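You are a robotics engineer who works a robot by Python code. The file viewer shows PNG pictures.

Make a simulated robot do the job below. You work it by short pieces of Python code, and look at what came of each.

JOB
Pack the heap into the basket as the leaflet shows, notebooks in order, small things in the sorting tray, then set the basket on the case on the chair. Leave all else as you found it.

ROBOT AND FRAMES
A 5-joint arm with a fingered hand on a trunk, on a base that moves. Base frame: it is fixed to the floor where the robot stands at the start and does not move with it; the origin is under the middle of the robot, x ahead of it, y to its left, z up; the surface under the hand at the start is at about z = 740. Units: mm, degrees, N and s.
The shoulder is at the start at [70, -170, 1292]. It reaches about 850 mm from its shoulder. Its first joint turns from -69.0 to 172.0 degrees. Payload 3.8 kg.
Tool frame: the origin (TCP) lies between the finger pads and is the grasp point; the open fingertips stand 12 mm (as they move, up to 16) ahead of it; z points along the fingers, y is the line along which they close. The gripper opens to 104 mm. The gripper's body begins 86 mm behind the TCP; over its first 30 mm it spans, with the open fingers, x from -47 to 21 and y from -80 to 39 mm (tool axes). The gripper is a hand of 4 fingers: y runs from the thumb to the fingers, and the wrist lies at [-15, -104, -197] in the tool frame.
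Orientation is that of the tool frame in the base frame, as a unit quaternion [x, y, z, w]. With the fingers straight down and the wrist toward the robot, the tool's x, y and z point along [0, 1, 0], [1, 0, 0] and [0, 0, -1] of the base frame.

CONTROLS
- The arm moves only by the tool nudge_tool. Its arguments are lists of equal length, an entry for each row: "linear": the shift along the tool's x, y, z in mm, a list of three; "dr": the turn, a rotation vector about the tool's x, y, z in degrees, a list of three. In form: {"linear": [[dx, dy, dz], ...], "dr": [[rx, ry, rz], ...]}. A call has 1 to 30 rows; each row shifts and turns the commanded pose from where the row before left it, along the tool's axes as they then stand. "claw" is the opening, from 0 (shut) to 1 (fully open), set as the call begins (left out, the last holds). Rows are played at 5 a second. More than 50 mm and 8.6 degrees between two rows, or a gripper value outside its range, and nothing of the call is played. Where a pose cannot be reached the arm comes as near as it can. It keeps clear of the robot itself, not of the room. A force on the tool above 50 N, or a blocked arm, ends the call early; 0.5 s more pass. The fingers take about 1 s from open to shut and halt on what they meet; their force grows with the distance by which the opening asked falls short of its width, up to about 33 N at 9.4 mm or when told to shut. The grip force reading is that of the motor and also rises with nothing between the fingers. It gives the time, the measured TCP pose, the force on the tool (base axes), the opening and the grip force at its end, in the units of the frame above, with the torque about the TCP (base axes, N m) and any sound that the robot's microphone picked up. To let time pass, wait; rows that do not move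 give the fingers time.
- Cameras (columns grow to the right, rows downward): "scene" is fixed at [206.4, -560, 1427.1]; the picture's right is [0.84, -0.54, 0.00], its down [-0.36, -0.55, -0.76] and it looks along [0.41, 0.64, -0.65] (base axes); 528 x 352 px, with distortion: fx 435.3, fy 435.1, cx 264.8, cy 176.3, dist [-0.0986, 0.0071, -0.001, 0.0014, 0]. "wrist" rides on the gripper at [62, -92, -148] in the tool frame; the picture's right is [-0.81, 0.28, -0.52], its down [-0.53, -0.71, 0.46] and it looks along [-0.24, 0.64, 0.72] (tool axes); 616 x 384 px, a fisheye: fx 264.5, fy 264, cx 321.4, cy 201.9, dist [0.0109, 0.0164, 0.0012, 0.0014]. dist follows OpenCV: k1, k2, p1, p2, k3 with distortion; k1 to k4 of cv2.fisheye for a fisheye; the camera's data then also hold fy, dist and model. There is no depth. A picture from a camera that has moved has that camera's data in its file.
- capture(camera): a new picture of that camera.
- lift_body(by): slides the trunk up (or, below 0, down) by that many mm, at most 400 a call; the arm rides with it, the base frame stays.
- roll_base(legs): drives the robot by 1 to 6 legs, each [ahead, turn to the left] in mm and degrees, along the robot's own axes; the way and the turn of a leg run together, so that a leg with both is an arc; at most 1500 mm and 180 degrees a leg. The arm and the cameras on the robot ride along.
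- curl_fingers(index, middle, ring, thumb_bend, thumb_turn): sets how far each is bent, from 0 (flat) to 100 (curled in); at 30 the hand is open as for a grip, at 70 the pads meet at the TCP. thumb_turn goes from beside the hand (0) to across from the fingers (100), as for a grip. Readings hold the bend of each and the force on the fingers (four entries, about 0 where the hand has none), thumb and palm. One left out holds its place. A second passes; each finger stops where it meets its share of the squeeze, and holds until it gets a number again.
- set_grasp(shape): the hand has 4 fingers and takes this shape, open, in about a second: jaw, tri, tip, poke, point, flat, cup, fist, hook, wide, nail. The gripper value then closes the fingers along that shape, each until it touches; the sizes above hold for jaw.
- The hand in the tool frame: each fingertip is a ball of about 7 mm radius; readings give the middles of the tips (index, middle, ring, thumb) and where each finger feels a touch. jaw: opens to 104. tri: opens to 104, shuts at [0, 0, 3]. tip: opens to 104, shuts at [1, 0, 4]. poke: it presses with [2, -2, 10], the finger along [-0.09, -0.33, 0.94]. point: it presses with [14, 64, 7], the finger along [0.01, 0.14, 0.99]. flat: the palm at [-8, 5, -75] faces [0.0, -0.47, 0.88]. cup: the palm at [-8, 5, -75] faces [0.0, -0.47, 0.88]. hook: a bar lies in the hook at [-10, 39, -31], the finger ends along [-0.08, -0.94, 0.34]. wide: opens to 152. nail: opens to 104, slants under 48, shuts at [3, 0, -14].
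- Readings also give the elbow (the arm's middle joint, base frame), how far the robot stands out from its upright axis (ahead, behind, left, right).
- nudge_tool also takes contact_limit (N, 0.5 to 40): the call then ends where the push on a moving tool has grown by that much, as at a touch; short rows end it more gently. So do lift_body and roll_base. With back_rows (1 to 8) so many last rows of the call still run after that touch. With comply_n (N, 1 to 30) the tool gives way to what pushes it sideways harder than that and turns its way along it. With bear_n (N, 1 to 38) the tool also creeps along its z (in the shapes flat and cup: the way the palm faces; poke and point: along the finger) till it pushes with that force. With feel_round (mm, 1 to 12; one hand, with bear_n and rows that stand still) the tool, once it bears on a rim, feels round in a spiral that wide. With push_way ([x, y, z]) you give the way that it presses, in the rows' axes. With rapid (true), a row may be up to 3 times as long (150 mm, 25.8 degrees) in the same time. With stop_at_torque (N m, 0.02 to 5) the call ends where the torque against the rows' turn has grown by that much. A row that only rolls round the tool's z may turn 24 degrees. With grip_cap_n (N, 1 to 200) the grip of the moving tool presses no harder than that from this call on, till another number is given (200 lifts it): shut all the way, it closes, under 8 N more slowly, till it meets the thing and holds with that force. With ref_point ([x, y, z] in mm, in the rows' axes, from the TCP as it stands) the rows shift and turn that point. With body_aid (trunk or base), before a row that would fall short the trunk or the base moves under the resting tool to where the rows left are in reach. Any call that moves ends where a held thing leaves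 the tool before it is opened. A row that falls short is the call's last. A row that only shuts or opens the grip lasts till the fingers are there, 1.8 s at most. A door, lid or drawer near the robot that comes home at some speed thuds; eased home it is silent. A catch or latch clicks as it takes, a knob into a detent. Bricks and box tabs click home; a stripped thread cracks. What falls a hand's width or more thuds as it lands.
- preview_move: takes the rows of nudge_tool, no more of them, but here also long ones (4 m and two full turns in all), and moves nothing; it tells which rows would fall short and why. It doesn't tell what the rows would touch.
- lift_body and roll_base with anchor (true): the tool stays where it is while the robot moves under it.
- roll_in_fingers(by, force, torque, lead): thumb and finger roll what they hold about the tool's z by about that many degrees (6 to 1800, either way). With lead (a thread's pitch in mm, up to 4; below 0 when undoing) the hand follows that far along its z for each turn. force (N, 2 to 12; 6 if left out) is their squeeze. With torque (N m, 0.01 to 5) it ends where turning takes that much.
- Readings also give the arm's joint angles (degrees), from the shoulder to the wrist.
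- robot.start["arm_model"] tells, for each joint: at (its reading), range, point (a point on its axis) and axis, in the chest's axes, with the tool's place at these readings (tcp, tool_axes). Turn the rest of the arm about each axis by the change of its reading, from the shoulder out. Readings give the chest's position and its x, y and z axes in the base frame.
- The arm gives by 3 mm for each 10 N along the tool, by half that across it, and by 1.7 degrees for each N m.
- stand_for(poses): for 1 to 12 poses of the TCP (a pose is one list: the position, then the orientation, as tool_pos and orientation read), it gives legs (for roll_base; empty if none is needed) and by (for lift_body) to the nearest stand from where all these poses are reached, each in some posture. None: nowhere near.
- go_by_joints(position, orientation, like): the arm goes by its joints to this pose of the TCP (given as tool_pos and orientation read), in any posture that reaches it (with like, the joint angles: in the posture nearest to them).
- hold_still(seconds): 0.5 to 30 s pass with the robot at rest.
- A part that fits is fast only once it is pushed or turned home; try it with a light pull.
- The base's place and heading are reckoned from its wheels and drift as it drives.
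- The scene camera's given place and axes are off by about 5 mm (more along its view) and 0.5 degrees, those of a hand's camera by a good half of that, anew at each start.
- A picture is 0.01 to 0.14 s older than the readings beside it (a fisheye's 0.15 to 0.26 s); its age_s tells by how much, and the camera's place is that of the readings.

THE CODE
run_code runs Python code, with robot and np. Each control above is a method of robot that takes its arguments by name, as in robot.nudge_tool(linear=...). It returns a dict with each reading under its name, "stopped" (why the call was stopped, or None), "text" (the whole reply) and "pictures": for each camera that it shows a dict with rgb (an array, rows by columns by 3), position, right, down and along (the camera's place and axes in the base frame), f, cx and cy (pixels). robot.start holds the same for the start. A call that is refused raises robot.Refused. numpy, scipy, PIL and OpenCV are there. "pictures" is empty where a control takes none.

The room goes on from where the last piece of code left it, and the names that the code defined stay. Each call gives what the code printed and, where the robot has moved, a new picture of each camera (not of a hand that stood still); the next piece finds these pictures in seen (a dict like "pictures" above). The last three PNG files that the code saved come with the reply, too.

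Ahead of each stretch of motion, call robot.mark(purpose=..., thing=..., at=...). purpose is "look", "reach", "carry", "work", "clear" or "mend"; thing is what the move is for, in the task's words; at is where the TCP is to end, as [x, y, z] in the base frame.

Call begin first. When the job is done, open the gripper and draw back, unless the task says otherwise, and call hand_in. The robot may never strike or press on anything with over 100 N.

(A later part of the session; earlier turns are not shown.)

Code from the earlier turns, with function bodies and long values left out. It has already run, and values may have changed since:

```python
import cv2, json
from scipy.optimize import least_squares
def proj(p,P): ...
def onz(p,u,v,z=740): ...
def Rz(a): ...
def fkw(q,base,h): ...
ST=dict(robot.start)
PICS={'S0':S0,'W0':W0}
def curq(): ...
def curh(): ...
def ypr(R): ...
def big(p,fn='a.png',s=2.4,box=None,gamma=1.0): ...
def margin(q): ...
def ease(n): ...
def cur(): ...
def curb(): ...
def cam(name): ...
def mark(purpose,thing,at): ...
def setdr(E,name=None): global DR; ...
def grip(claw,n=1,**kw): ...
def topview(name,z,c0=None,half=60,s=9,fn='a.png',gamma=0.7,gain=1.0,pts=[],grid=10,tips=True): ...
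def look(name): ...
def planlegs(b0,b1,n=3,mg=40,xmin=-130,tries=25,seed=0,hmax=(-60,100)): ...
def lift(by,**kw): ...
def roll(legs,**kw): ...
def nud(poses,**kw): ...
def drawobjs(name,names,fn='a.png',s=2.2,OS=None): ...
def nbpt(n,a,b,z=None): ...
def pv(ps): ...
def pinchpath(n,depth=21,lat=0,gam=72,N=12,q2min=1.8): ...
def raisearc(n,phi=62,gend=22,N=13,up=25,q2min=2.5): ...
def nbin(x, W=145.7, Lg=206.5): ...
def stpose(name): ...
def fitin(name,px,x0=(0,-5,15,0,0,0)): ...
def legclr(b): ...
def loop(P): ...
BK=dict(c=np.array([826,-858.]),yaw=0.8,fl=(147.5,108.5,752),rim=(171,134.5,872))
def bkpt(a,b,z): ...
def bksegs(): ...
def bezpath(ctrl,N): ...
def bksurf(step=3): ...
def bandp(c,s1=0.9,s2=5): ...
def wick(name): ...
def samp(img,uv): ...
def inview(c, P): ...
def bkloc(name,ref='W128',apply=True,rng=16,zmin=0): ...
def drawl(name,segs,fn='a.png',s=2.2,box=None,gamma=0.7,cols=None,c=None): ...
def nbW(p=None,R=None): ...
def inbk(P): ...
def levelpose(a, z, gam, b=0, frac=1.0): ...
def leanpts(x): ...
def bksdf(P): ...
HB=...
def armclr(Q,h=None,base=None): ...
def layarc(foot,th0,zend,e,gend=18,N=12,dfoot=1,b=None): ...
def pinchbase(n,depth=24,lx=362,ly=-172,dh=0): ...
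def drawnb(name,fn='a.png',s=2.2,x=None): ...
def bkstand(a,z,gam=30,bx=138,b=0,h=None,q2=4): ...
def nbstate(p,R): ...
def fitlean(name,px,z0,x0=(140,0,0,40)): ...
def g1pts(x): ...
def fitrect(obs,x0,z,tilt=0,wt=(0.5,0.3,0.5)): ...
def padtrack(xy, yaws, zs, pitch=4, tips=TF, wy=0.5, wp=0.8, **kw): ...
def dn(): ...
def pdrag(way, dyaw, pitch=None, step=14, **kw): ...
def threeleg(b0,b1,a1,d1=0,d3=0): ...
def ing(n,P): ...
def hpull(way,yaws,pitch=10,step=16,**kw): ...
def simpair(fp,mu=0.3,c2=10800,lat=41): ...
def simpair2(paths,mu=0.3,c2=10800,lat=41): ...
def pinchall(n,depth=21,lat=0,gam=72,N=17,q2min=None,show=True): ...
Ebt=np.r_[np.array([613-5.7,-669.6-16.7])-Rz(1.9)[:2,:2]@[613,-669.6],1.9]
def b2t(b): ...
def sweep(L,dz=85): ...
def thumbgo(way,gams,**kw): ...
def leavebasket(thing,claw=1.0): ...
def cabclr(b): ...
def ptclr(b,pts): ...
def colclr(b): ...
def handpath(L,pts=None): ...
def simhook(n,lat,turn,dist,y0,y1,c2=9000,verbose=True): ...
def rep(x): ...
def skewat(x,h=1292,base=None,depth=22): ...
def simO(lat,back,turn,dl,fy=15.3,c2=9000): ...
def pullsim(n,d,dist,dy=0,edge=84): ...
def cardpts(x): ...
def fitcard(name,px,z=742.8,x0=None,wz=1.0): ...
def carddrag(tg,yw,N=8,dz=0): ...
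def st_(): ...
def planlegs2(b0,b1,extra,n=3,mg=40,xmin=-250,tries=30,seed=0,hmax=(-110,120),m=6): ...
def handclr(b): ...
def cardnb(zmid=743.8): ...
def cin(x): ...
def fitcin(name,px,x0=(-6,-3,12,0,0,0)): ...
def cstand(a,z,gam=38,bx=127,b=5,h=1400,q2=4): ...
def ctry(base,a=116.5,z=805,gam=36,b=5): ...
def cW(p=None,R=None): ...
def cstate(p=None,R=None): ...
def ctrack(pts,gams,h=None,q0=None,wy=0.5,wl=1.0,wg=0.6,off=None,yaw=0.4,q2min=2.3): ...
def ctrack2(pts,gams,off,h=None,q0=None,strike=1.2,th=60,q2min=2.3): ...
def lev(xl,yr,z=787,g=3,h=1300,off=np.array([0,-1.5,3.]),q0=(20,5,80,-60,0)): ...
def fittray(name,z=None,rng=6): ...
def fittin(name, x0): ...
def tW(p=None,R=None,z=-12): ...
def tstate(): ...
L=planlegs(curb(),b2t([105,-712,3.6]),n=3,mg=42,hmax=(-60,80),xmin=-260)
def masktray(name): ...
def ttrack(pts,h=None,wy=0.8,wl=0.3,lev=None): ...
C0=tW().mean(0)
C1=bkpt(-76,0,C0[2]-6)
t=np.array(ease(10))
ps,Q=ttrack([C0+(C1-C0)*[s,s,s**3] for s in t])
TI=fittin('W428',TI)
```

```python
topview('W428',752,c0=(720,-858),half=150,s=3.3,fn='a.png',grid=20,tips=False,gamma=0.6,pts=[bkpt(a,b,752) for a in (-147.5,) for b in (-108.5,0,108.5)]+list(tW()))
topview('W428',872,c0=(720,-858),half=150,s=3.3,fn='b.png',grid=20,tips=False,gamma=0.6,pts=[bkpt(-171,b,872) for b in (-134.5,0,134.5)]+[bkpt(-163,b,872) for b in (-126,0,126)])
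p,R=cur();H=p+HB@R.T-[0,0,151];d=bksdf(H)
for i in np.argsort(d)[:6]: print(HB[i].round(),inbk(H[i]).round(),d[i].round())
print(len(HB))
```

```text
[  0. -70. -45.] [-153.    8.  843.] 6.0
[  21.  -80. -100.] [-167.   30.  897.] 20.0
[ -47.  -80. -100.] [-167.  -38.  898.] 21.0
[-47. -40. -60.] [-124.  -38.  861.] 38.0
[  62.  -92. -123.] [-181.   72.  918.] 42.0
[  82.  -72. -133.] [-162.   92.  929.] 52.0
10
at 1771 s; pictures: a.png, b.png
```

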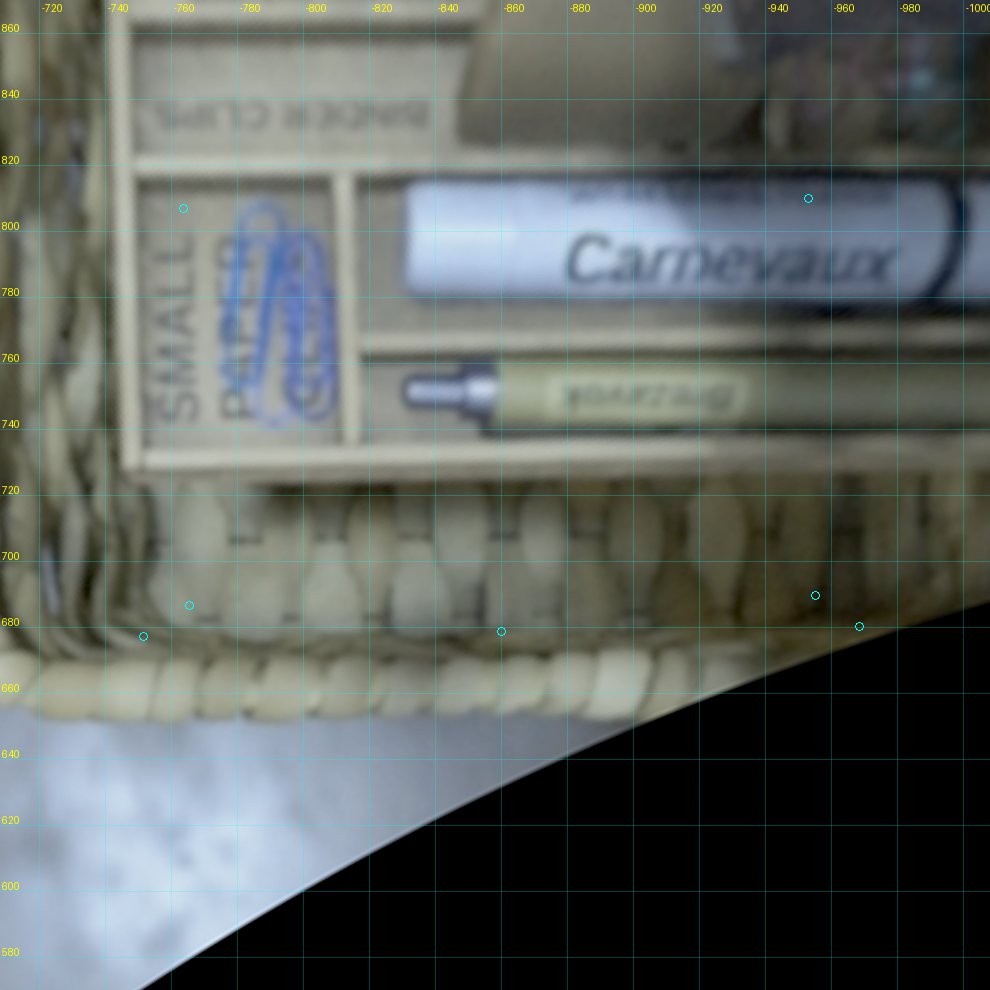

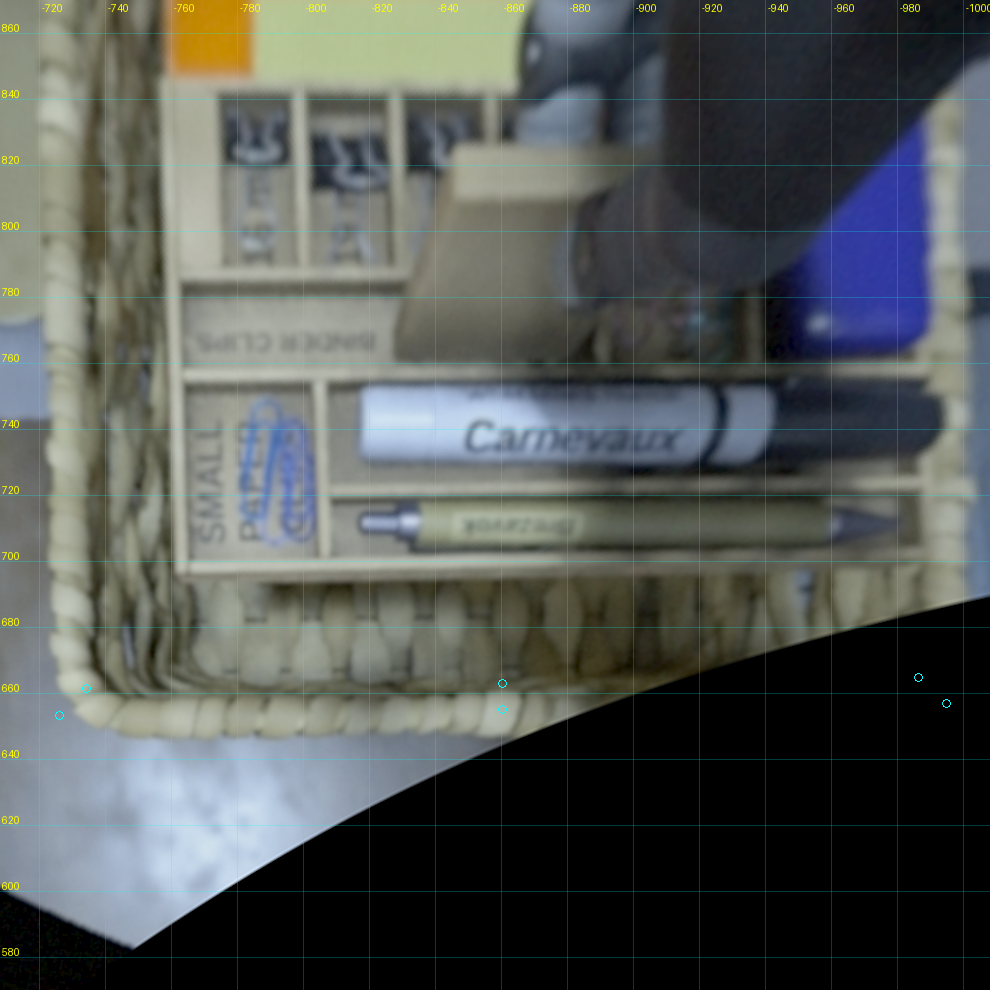

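```python
mark('carry','sorting tray',cur()[0]-[0,0,152])
lift(-120);look('W429');print(tstate(),[inbk(w).round(1) for w in tW()],ST['mean force'],ST['finger forces'])
big(PICS['W429'],'a.png',s=2.2,gamma=0.7)
if ST['mean force'][2]<-0.7:
    r=lift(-38,contact_limit=3.0);look('W430');print(tstate(),ST['mean force'],ST['finger forces'],np.round(ST['fingertips'],1)[[0,1,3]].tolist());big(PICS['W430'],'b.png',s=2.2,gamma=0.7)
```

```text
t 1773.0 p [ 744.5 -852.1  835. ] ypr [ 1.2  4.1 -1.1] q [ 21.5   3.3  70.3 -50.8   3. ] h 1349.1 base [ 106.3 -711.4    4.6] F [0.6, 0.9, -1.1] w 5.3 gf 20.0 ff [8.5, 9.9, 0.0, 0.0, 18.2, 0.0] 
    ['touch: [[8.4, 4.9, 2.8], [-8.0, 5.0, 2.7], -, [1.1, -5.4, 3.6]]']
yaw -89.1 tilt along u 0.1 along v 0.2 low 784.0 [array([-139.2,   93.3,  784. ]), array([-138.8,  -96.2,  784.1]), array([-18.3, -95.9, 784.7]), array([-18.7,  93.6, 784.5])] [0.11, 0.11, -1.47] [8.5, 9.8, 0.0, 0.0, 18.3, 0.0]
t 1776.2 p [ 746.6 -852.   806.8] ypr [ 1.2  4.1 -1.2] q [ 21.7   3.4  70.9 -51.5   2.9] h 1317.4 base [ 106.8 -711.4    4.6] F [-0.2, 0.1, -0.7] w 5.8 gf 20.1 ff [8.7, 9.5, 0.0, 0.0, 18.1, 0.0] STOP the force on the tool changed by as much as was asked; the commanded pose is now the measured one
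    ['touch: [[8.6, 5.7, 3.4], [-8.3, 4.4, 3.7], -, [1.0, -3.5, 3.1]]']
yaw -89.1 tilt along u 0.1 along v 0.2 low 755.9 [0.41, 0.09, -0.5] [8.7, 9.5, 0.0, 0.0, 18.2, 0.0] [[8.2, 10.4, 3.6], [-9.5, 10.5, 3.1], [1.4, -8.9, 2.9]]
at 1777 s; pictures: scene, wrist, a.png, b.png
```

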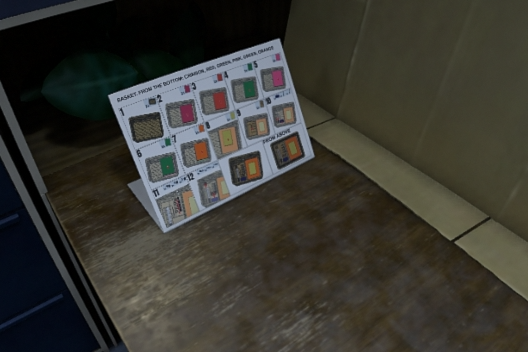

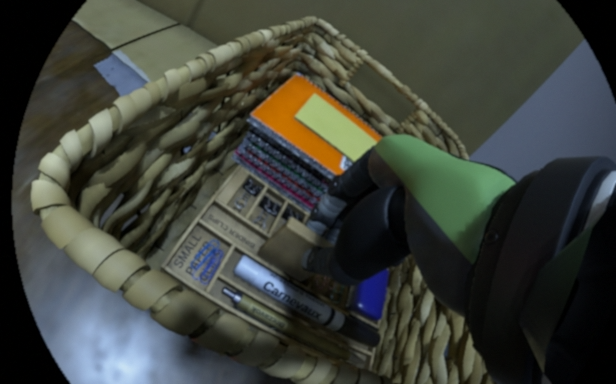

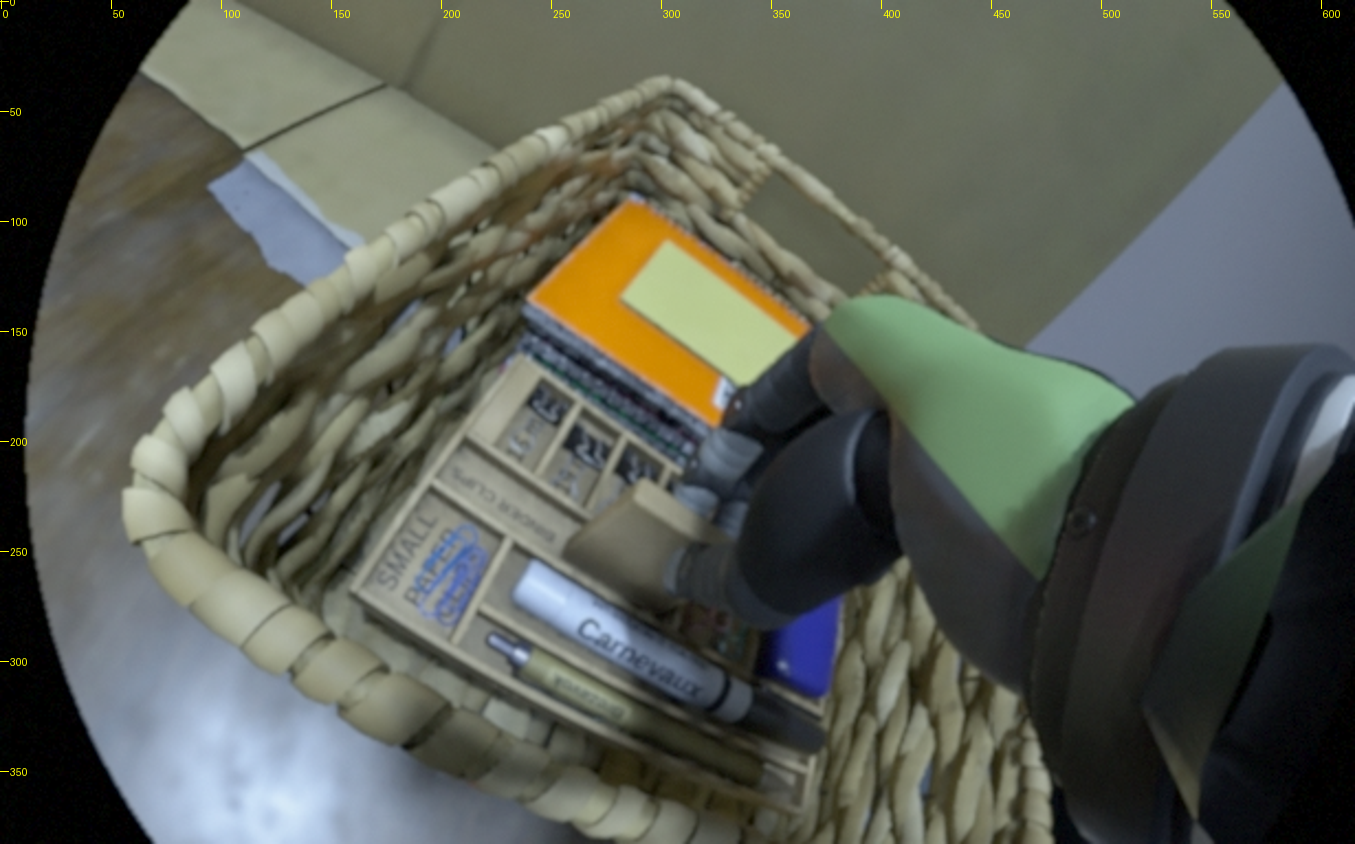

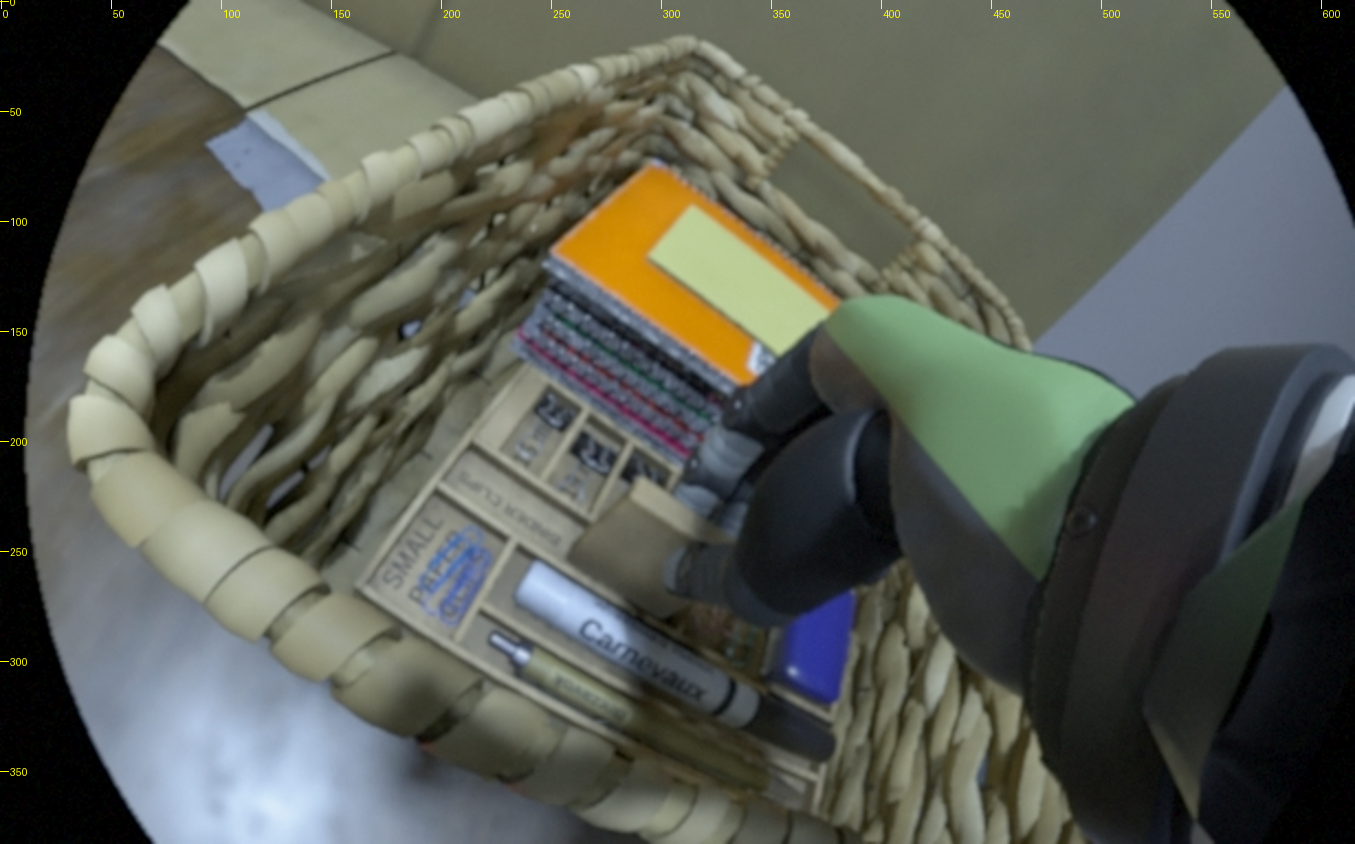

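```python
lift(-3.0);look('W431');print(ST['mean force'],ST['finger forces'],np.round(ST['fingertips'],1)[[0,1,3]].tolist())
TI=fittin('W431',TI);print(tstate(),[inbk(w).round(1) for w in tW()]);big(PICS['W431'],'a.png',s=3.5,box=(130,100,450,384),gamma=0.7)
```

```text
t 1777.4 p [ 746.5 -851.8  805. ] ypr [ 1.3  4.2 -1.1] q [ 21.7   3.4  70.3 -50.9   2.9] h 1316.7 base [ 105.2 -711.2    4.6] F [-0.6, -0.2, 1.9] w 5.5 gf 20.3 ff [8.4, 9.1, 0.0, 0.0, 18.3, 0.0] 
    ['touch: [[8.9, 6.5, 3.4], [-8.9, 5.3, 3.1], -, [0.5, -4.1, 2.7]]']
[-0.93, 0.02, 1.77] [8.4, 9.1, 0.0, 0.0, 18.4, 0.0] [[7.8, 9.8, 2.6], [-8.6, 9.5, 3.0], [1.4, -8.9, 2.9]]
tray in hand change [ 0.8  0.1 -0.1 -0.8 -1.6 -2.8] 5422 313
yaw -91.8 tilt along u 1.7 along v -0.4 low 751.4 [array([-134. ,   94.3,  752.2]), array([-142.5,  -94.9,  757.9]), array([ -22.1, -100.3,  757. ]), array([-13.6,  88.9, 751.4])]
at 1778 s; pictures: scene, wrist, a.png
```

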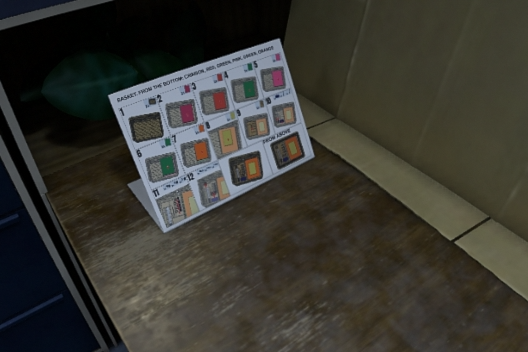

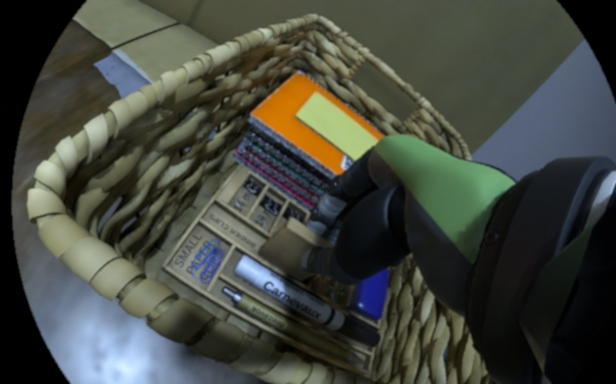

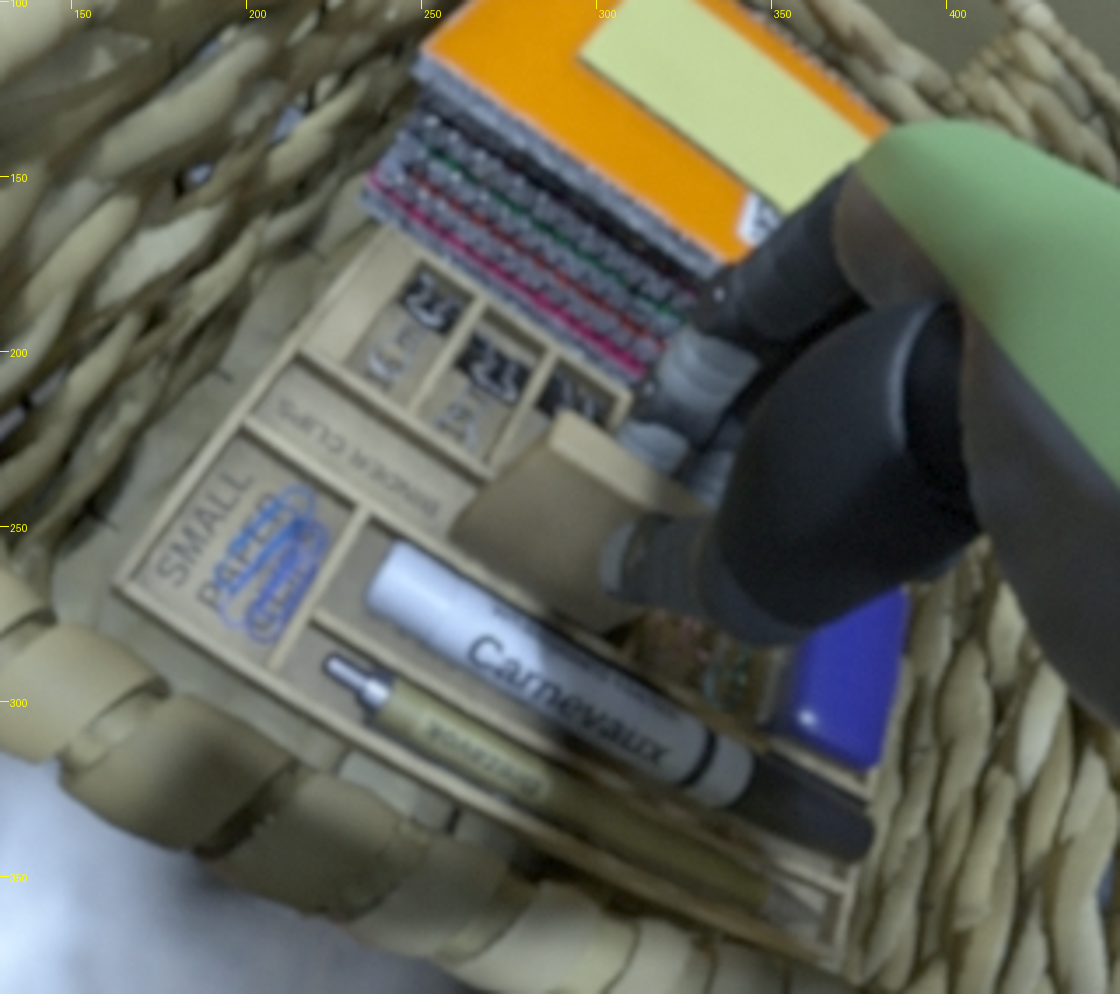

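```python
mark('clear','sorting tray',cur()[0]+[0,0,40])
grip(0.3,n=3);look('W432');print(ST['mean force'],ST['finger forces'])
big(PICS['W432'],'a.png',s=3.5,box=(130,100,450,384),gamma=0.7)
big(PICS['W4'],'b.png',s=2.2,gamma=0.7);big(PICS['W61'],'c.png',s=2.2,gamma=0.7)
```

```text
t 1779.7 p [ 746.1 -853.4  803.4] ypr [ 1.3  4.1 -1.1] q [ 21.7   3.3  70.  -50.7   2.9] h 1316.7 base [ 105.5 -711.3    4.6] F [0.3, 0.1, 0.0] w 31.2 gf 0.1 ff [0.0, 0.0, 0.0, 0.1, 0.0, 0.0] 
    ['mean force: [-0.12, -0.26, 0.58]']
[0.42, -0.27, 0.25] [0.0, 0.0, 0.1, 0.1, 0.0, 0.0]
at 1780 s; pictures: scene, wrist, a.png, b.png, c.png
```

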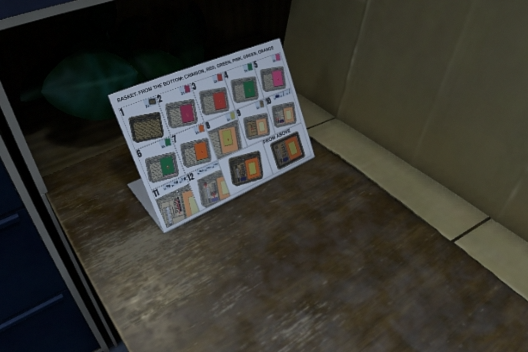

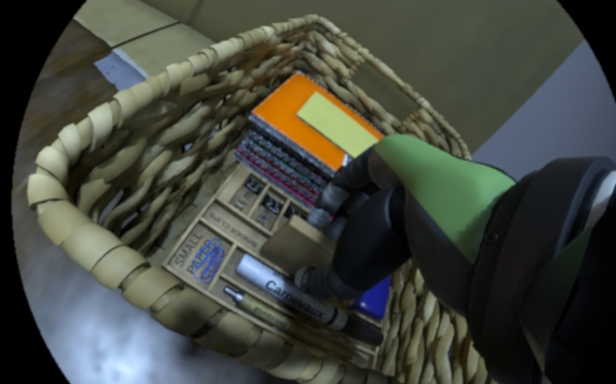

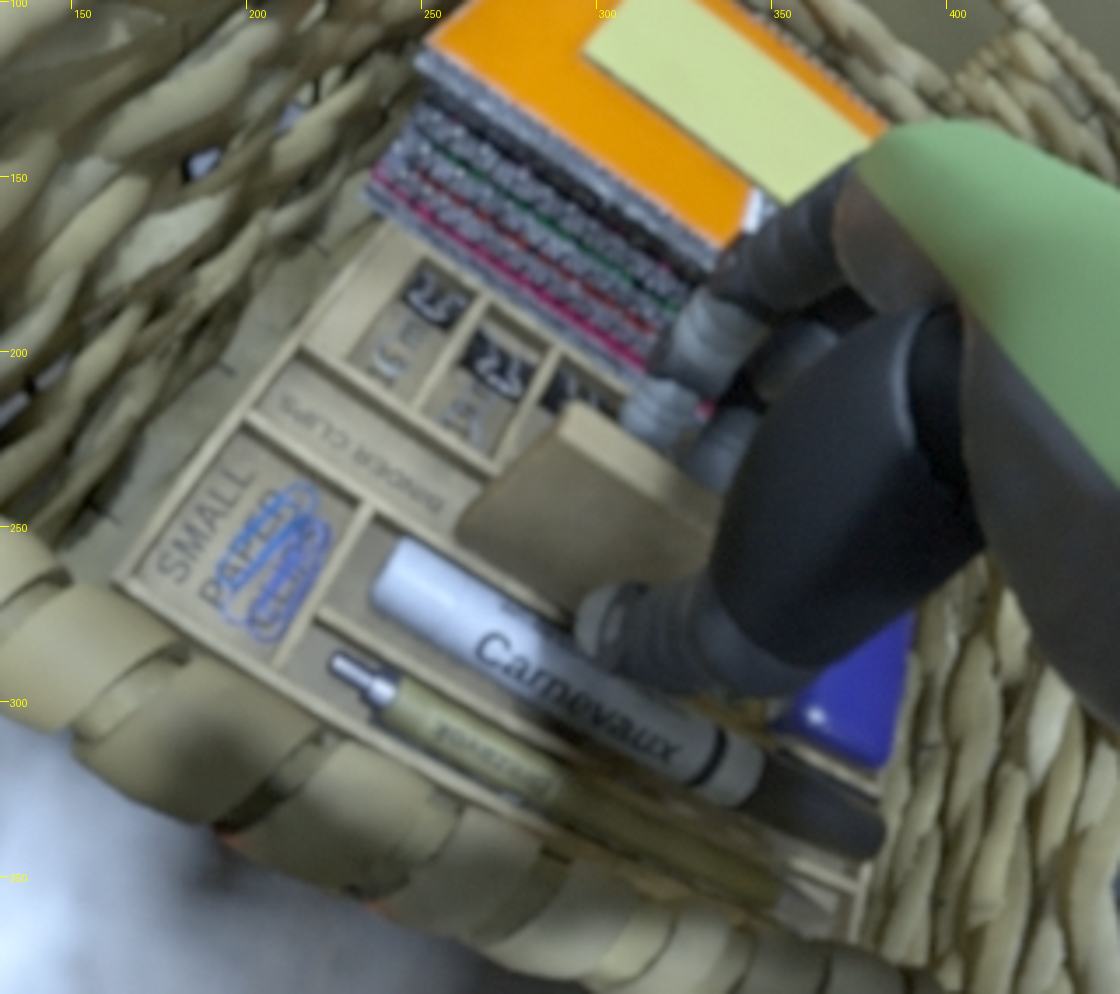

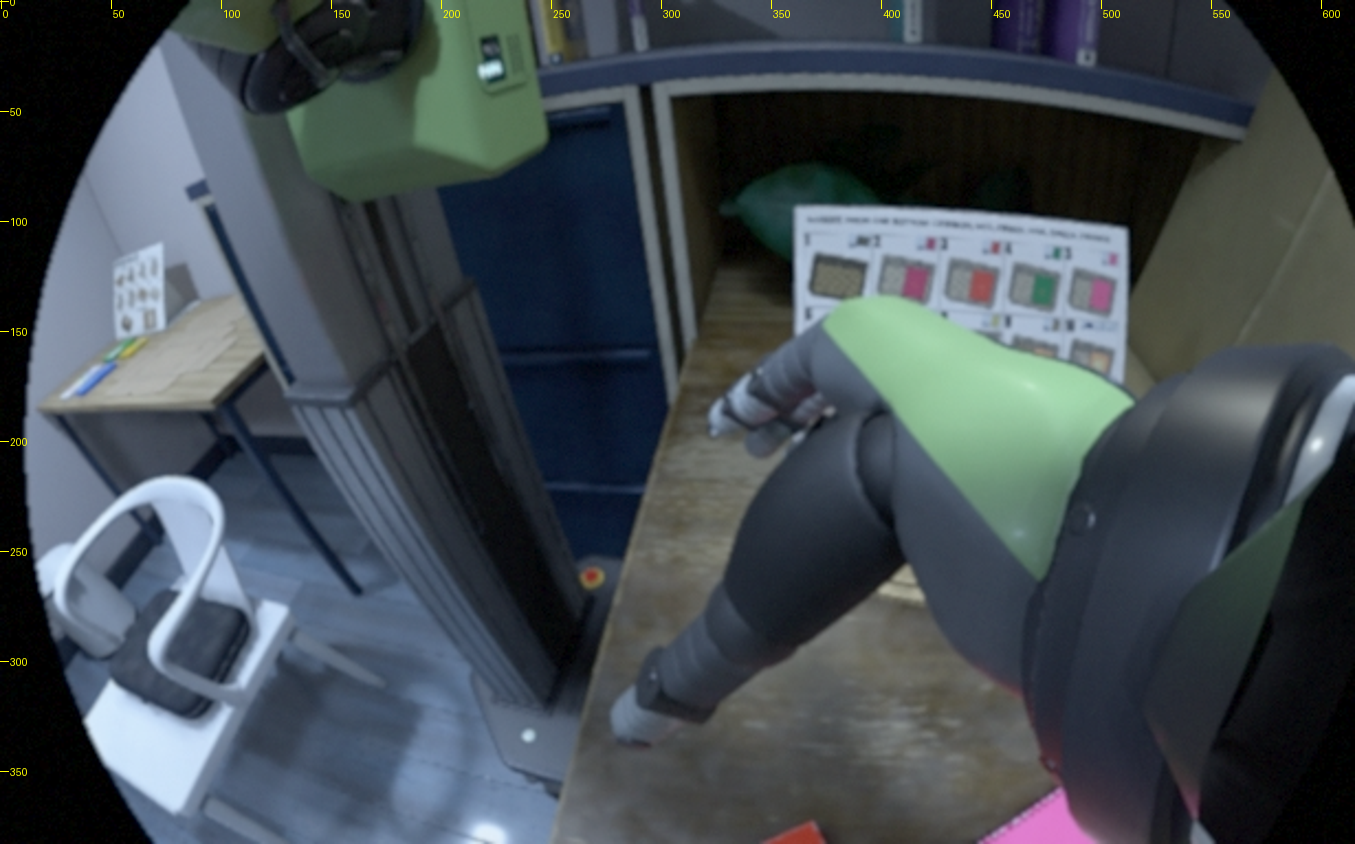

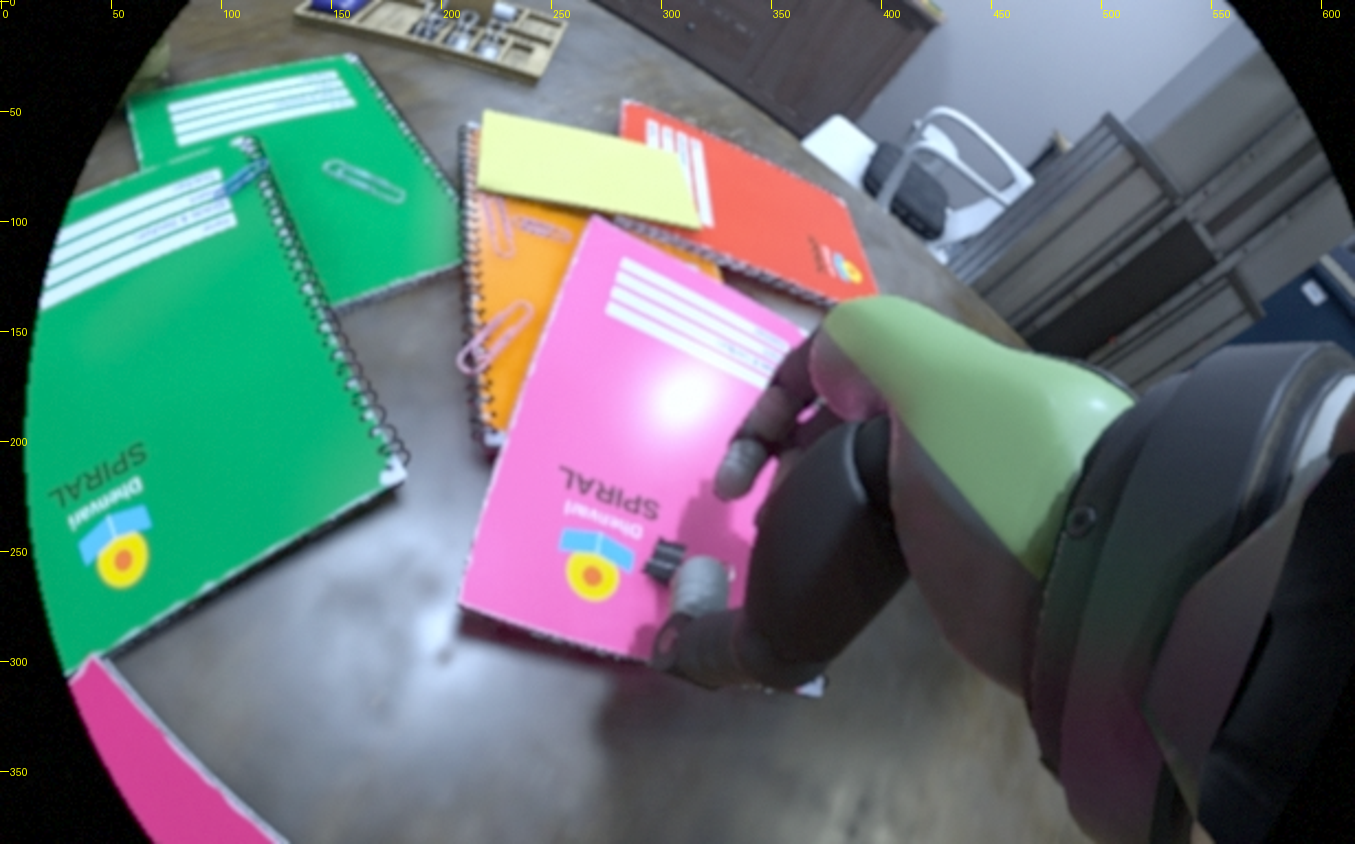

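```python
def sees(P):
    P=np.array(P,float);out=[]
    for n,p in PICS.items():
        if not n.startswith('W') or 'mask' not in p: continue
        try: c=cam(n)
        except Exception: continue
        d=P-c['position'];r=np.linalg.norm(d)
        if d@c['along']/r<0.42: continue
        u,v=proj(c,P[None])[0]
        if not(15<u<600 and 5<v<379) or p['mask'][int(v),int(u)]: continue
        if c['position'][2]>741>P[2]:
            X=c['position']+d*(741-c['position'][2])/d[2]
            if 230<X[0]<1010 and -1030<X[1]<330: continue
        out.append((n,round(r)))
    return out
for P in [(-775,-355,490),(-900,-1000,0),(-900,-1300,0),(-500,-1100,0),(-1200,-900,0),(-1200,-900,500),(700,-1450,0),(400,-1450,0),(1000,-1450,0),(0,-1400,0)]:
    o=sees(P);print(P,len(o),sorted(o,key=lambda a:a[1])[:10])
```

```text
(-775, -355, 490) 3 [('W62', 1606), ('W63', 1608), ('W61', 1618)]
(-900, -1000, 0) 0 []
(-900, -1300, 0) 5 [('W201', 1708), ('W202', 1713), ('W124', 1740), ('W125', 1765), ('W230', 1783)]
(-500, -1100, 0) 7 [('W47', 1328), ('W232', 1353), ('W201', 1359), ('W202', 1365), ('W47a', 1387), ('W125', 1411), ('W230', 1445)]
(-1200, -900, 0) 0 []
(-1200, -900, 500) 3 [('W62', 2080), ('W63', 2082), ('W61', 2090)]
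(700, -1450, 0) 3 [('W237', 1569), ('W238', 1578), ('W236', 1582)]
(400, -1450, 0) 12 [('W268', 1448), ('W358', 1455), ('W233', 1466), ('W234', 1467), ('W327', 1469), ('W235', 1471), ('W237', 1476), ('W238', 1483), ('W231', 1489), ('W236', 1490)]
(1000, -1450, 0) 11 [('W127', 1376), ('W222', 1642), ('W221', 1647), ('W220', 1653), ('W223', 1671), ('W224', 1678), ('W225', 1679), ('W226', 1679), ('W227', 1679), ('W228', 1679)]
(0, -1400, 0) 1 [('W240', 1447)]
at 1780 s; pictures: none, as the robot has not moved
```

```python
big(PICS['W201'],'a.png',s=2.2,gamma=0.65);big(PICS['W237'],'b.png',s=2.2,gamma=0.65);big(PICS['W127'],'c.png',s=2.2,gamma=0.65)
```

```text
at 1780 s; pictures: a.png, b.png, c.png
```

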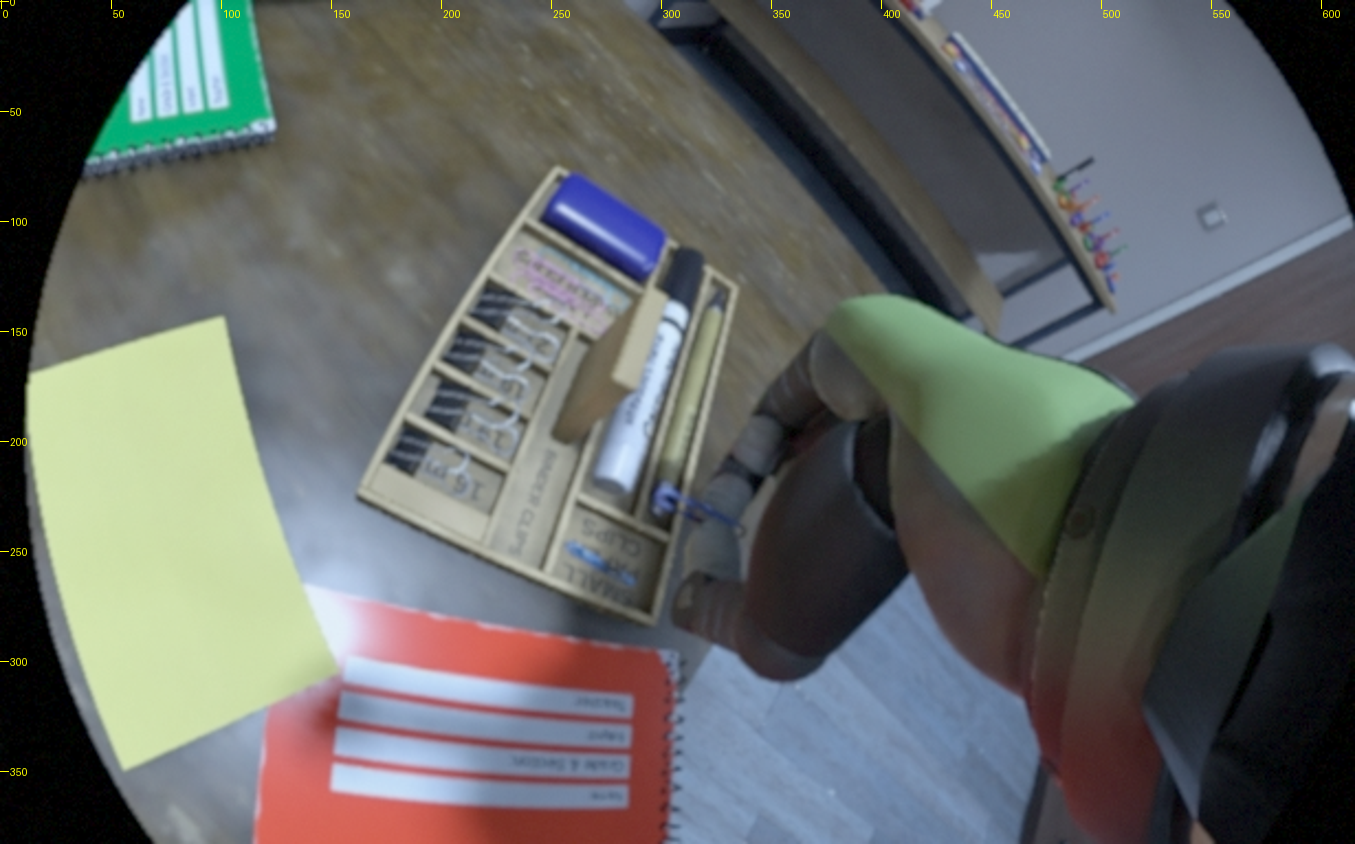

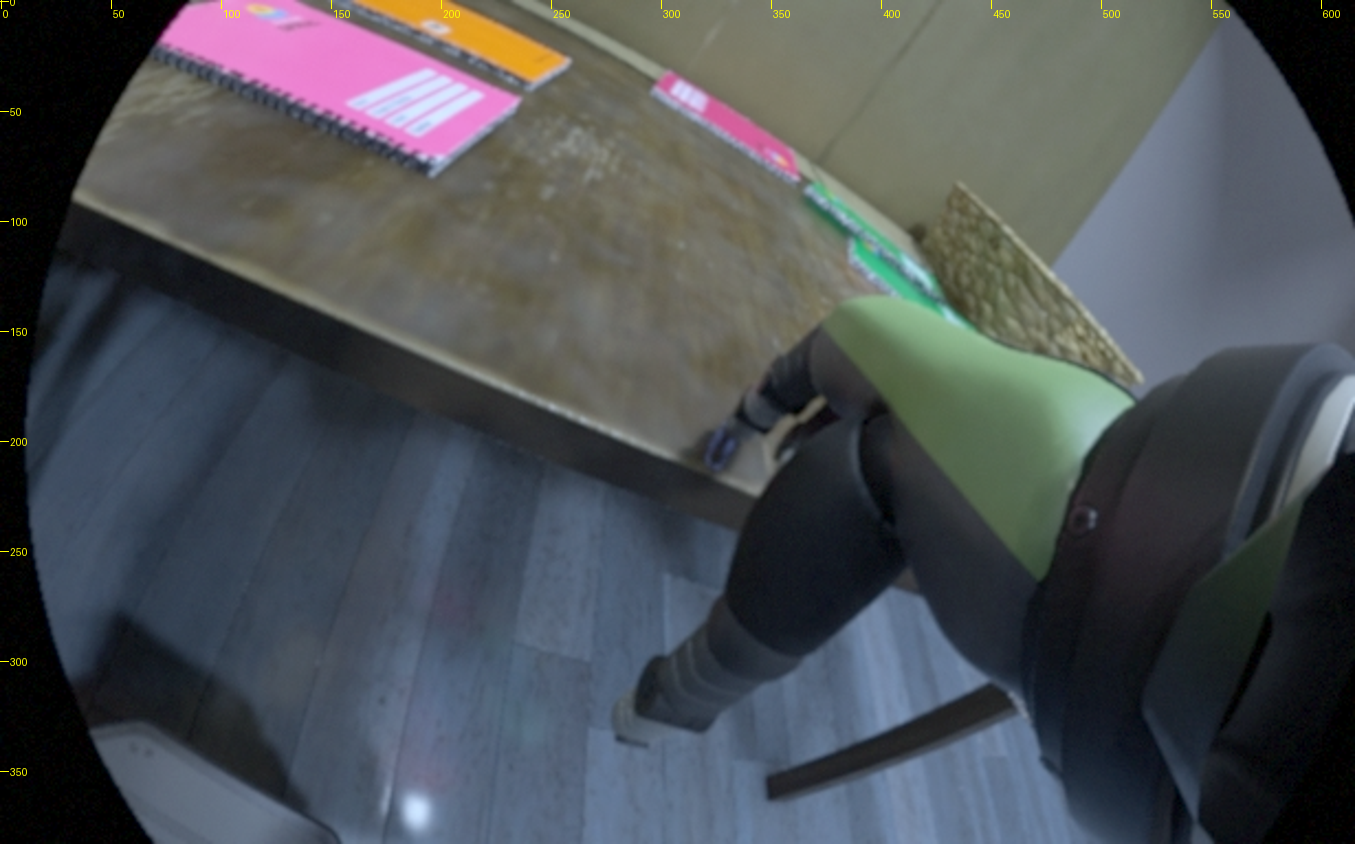

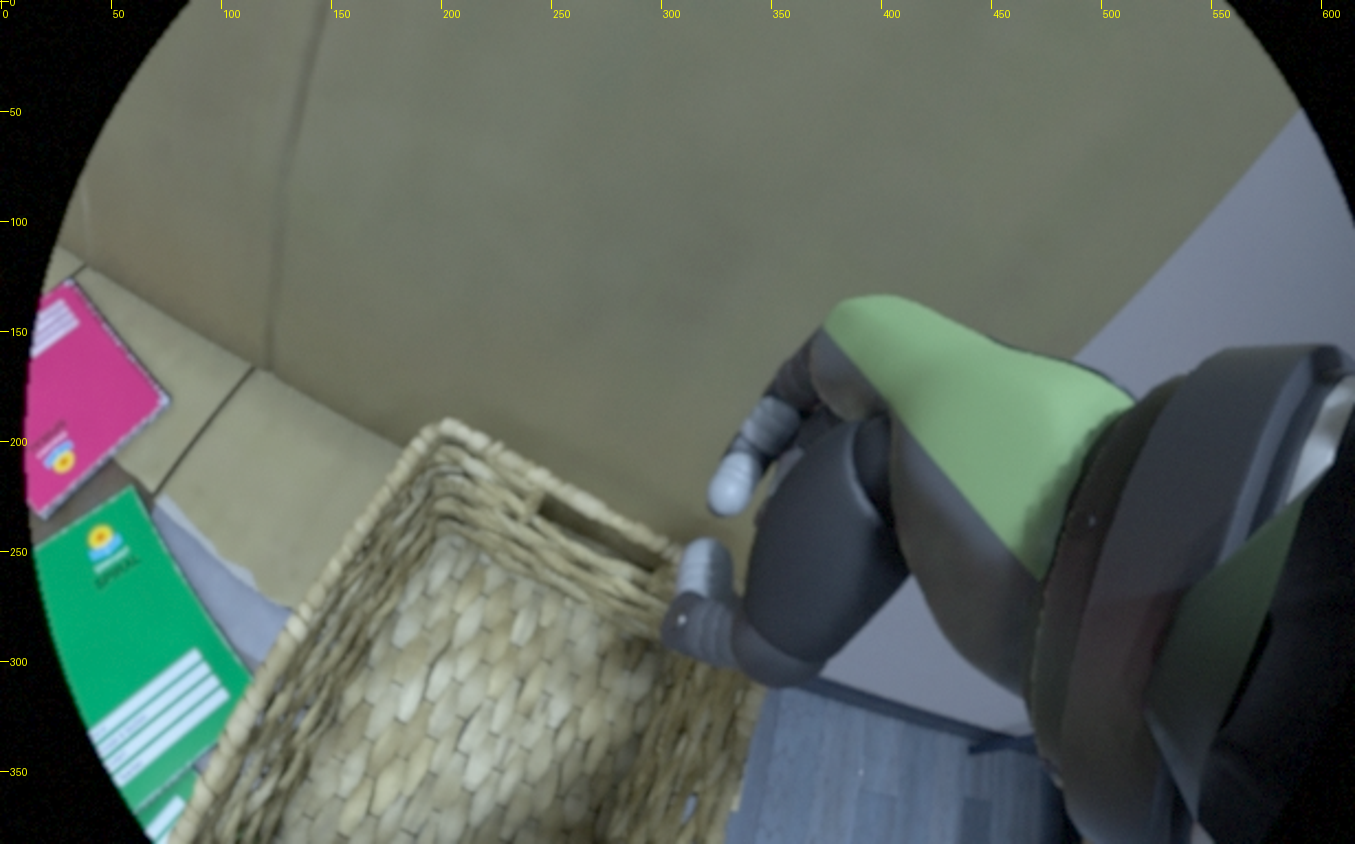

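```python
c=cam('W127');print('W127',[onz(c,*uv,0).round().tolist() for uv in [(365,315),(410,328),(465,343),(440,341),(470,378)]])
c=cam('W201');print('W201',c['position'].round(),[onz(c,*uv,0).round().tolist() for uv in [(292,13),(330,45),(380,100),(407,130)]],[onz(c,*uv,740).round().tolist() for uv in [(505,142),(410,5)]])
c=cam('W427');print('W427',[onz(c,*uv,0).round().tolist() for uv in [(385,292),(436,312),(433,315),(465,335)]])
c=cam('W420');print('W420',[onz(c,*uv,0).round().tolist() for uv in [(425,345),(460,380)]])
big(PICS['W17'],'a.png',s=2.2,gamma=0.65);big(PICS['W47'],'b.png',s=2.2,gamma=0.65);big(PICS['W124'],'c.png',s=2.2,gamma=0.65)
```

```text
W127 [[1314.0, -1585.0, 0.0], [1352.0, -1935.0, 0.0], [1406.0, -2534.0, 0.0], [1347.0, -2235.0, 0.0], [1152.0, -2636.0, 0.0]]
W201 [ 354. -628.  946.] [[1503.0, -2522.0, 0.0], [1095.0, -2646.0, 0.0], [469.0, -2720.0, 0.0], [123.0, -2805.0, 0.0]] [[-224.0, -2362.0, 740.0], [816.0, -2401.0, 740.0]]
W427 [[1267.0, -1766.0, 0.0], [1331.0, -2295.0, 0.0], [1294.0, -2260.0, 0.0], [1271.0, -2718.0, 0.0]]
W420 [[1310.0, -1757.0, 0.0], [1342.0, -2223.0, 0.0]]
at 1780 s; pictures: a.png, b.png, c.png
```

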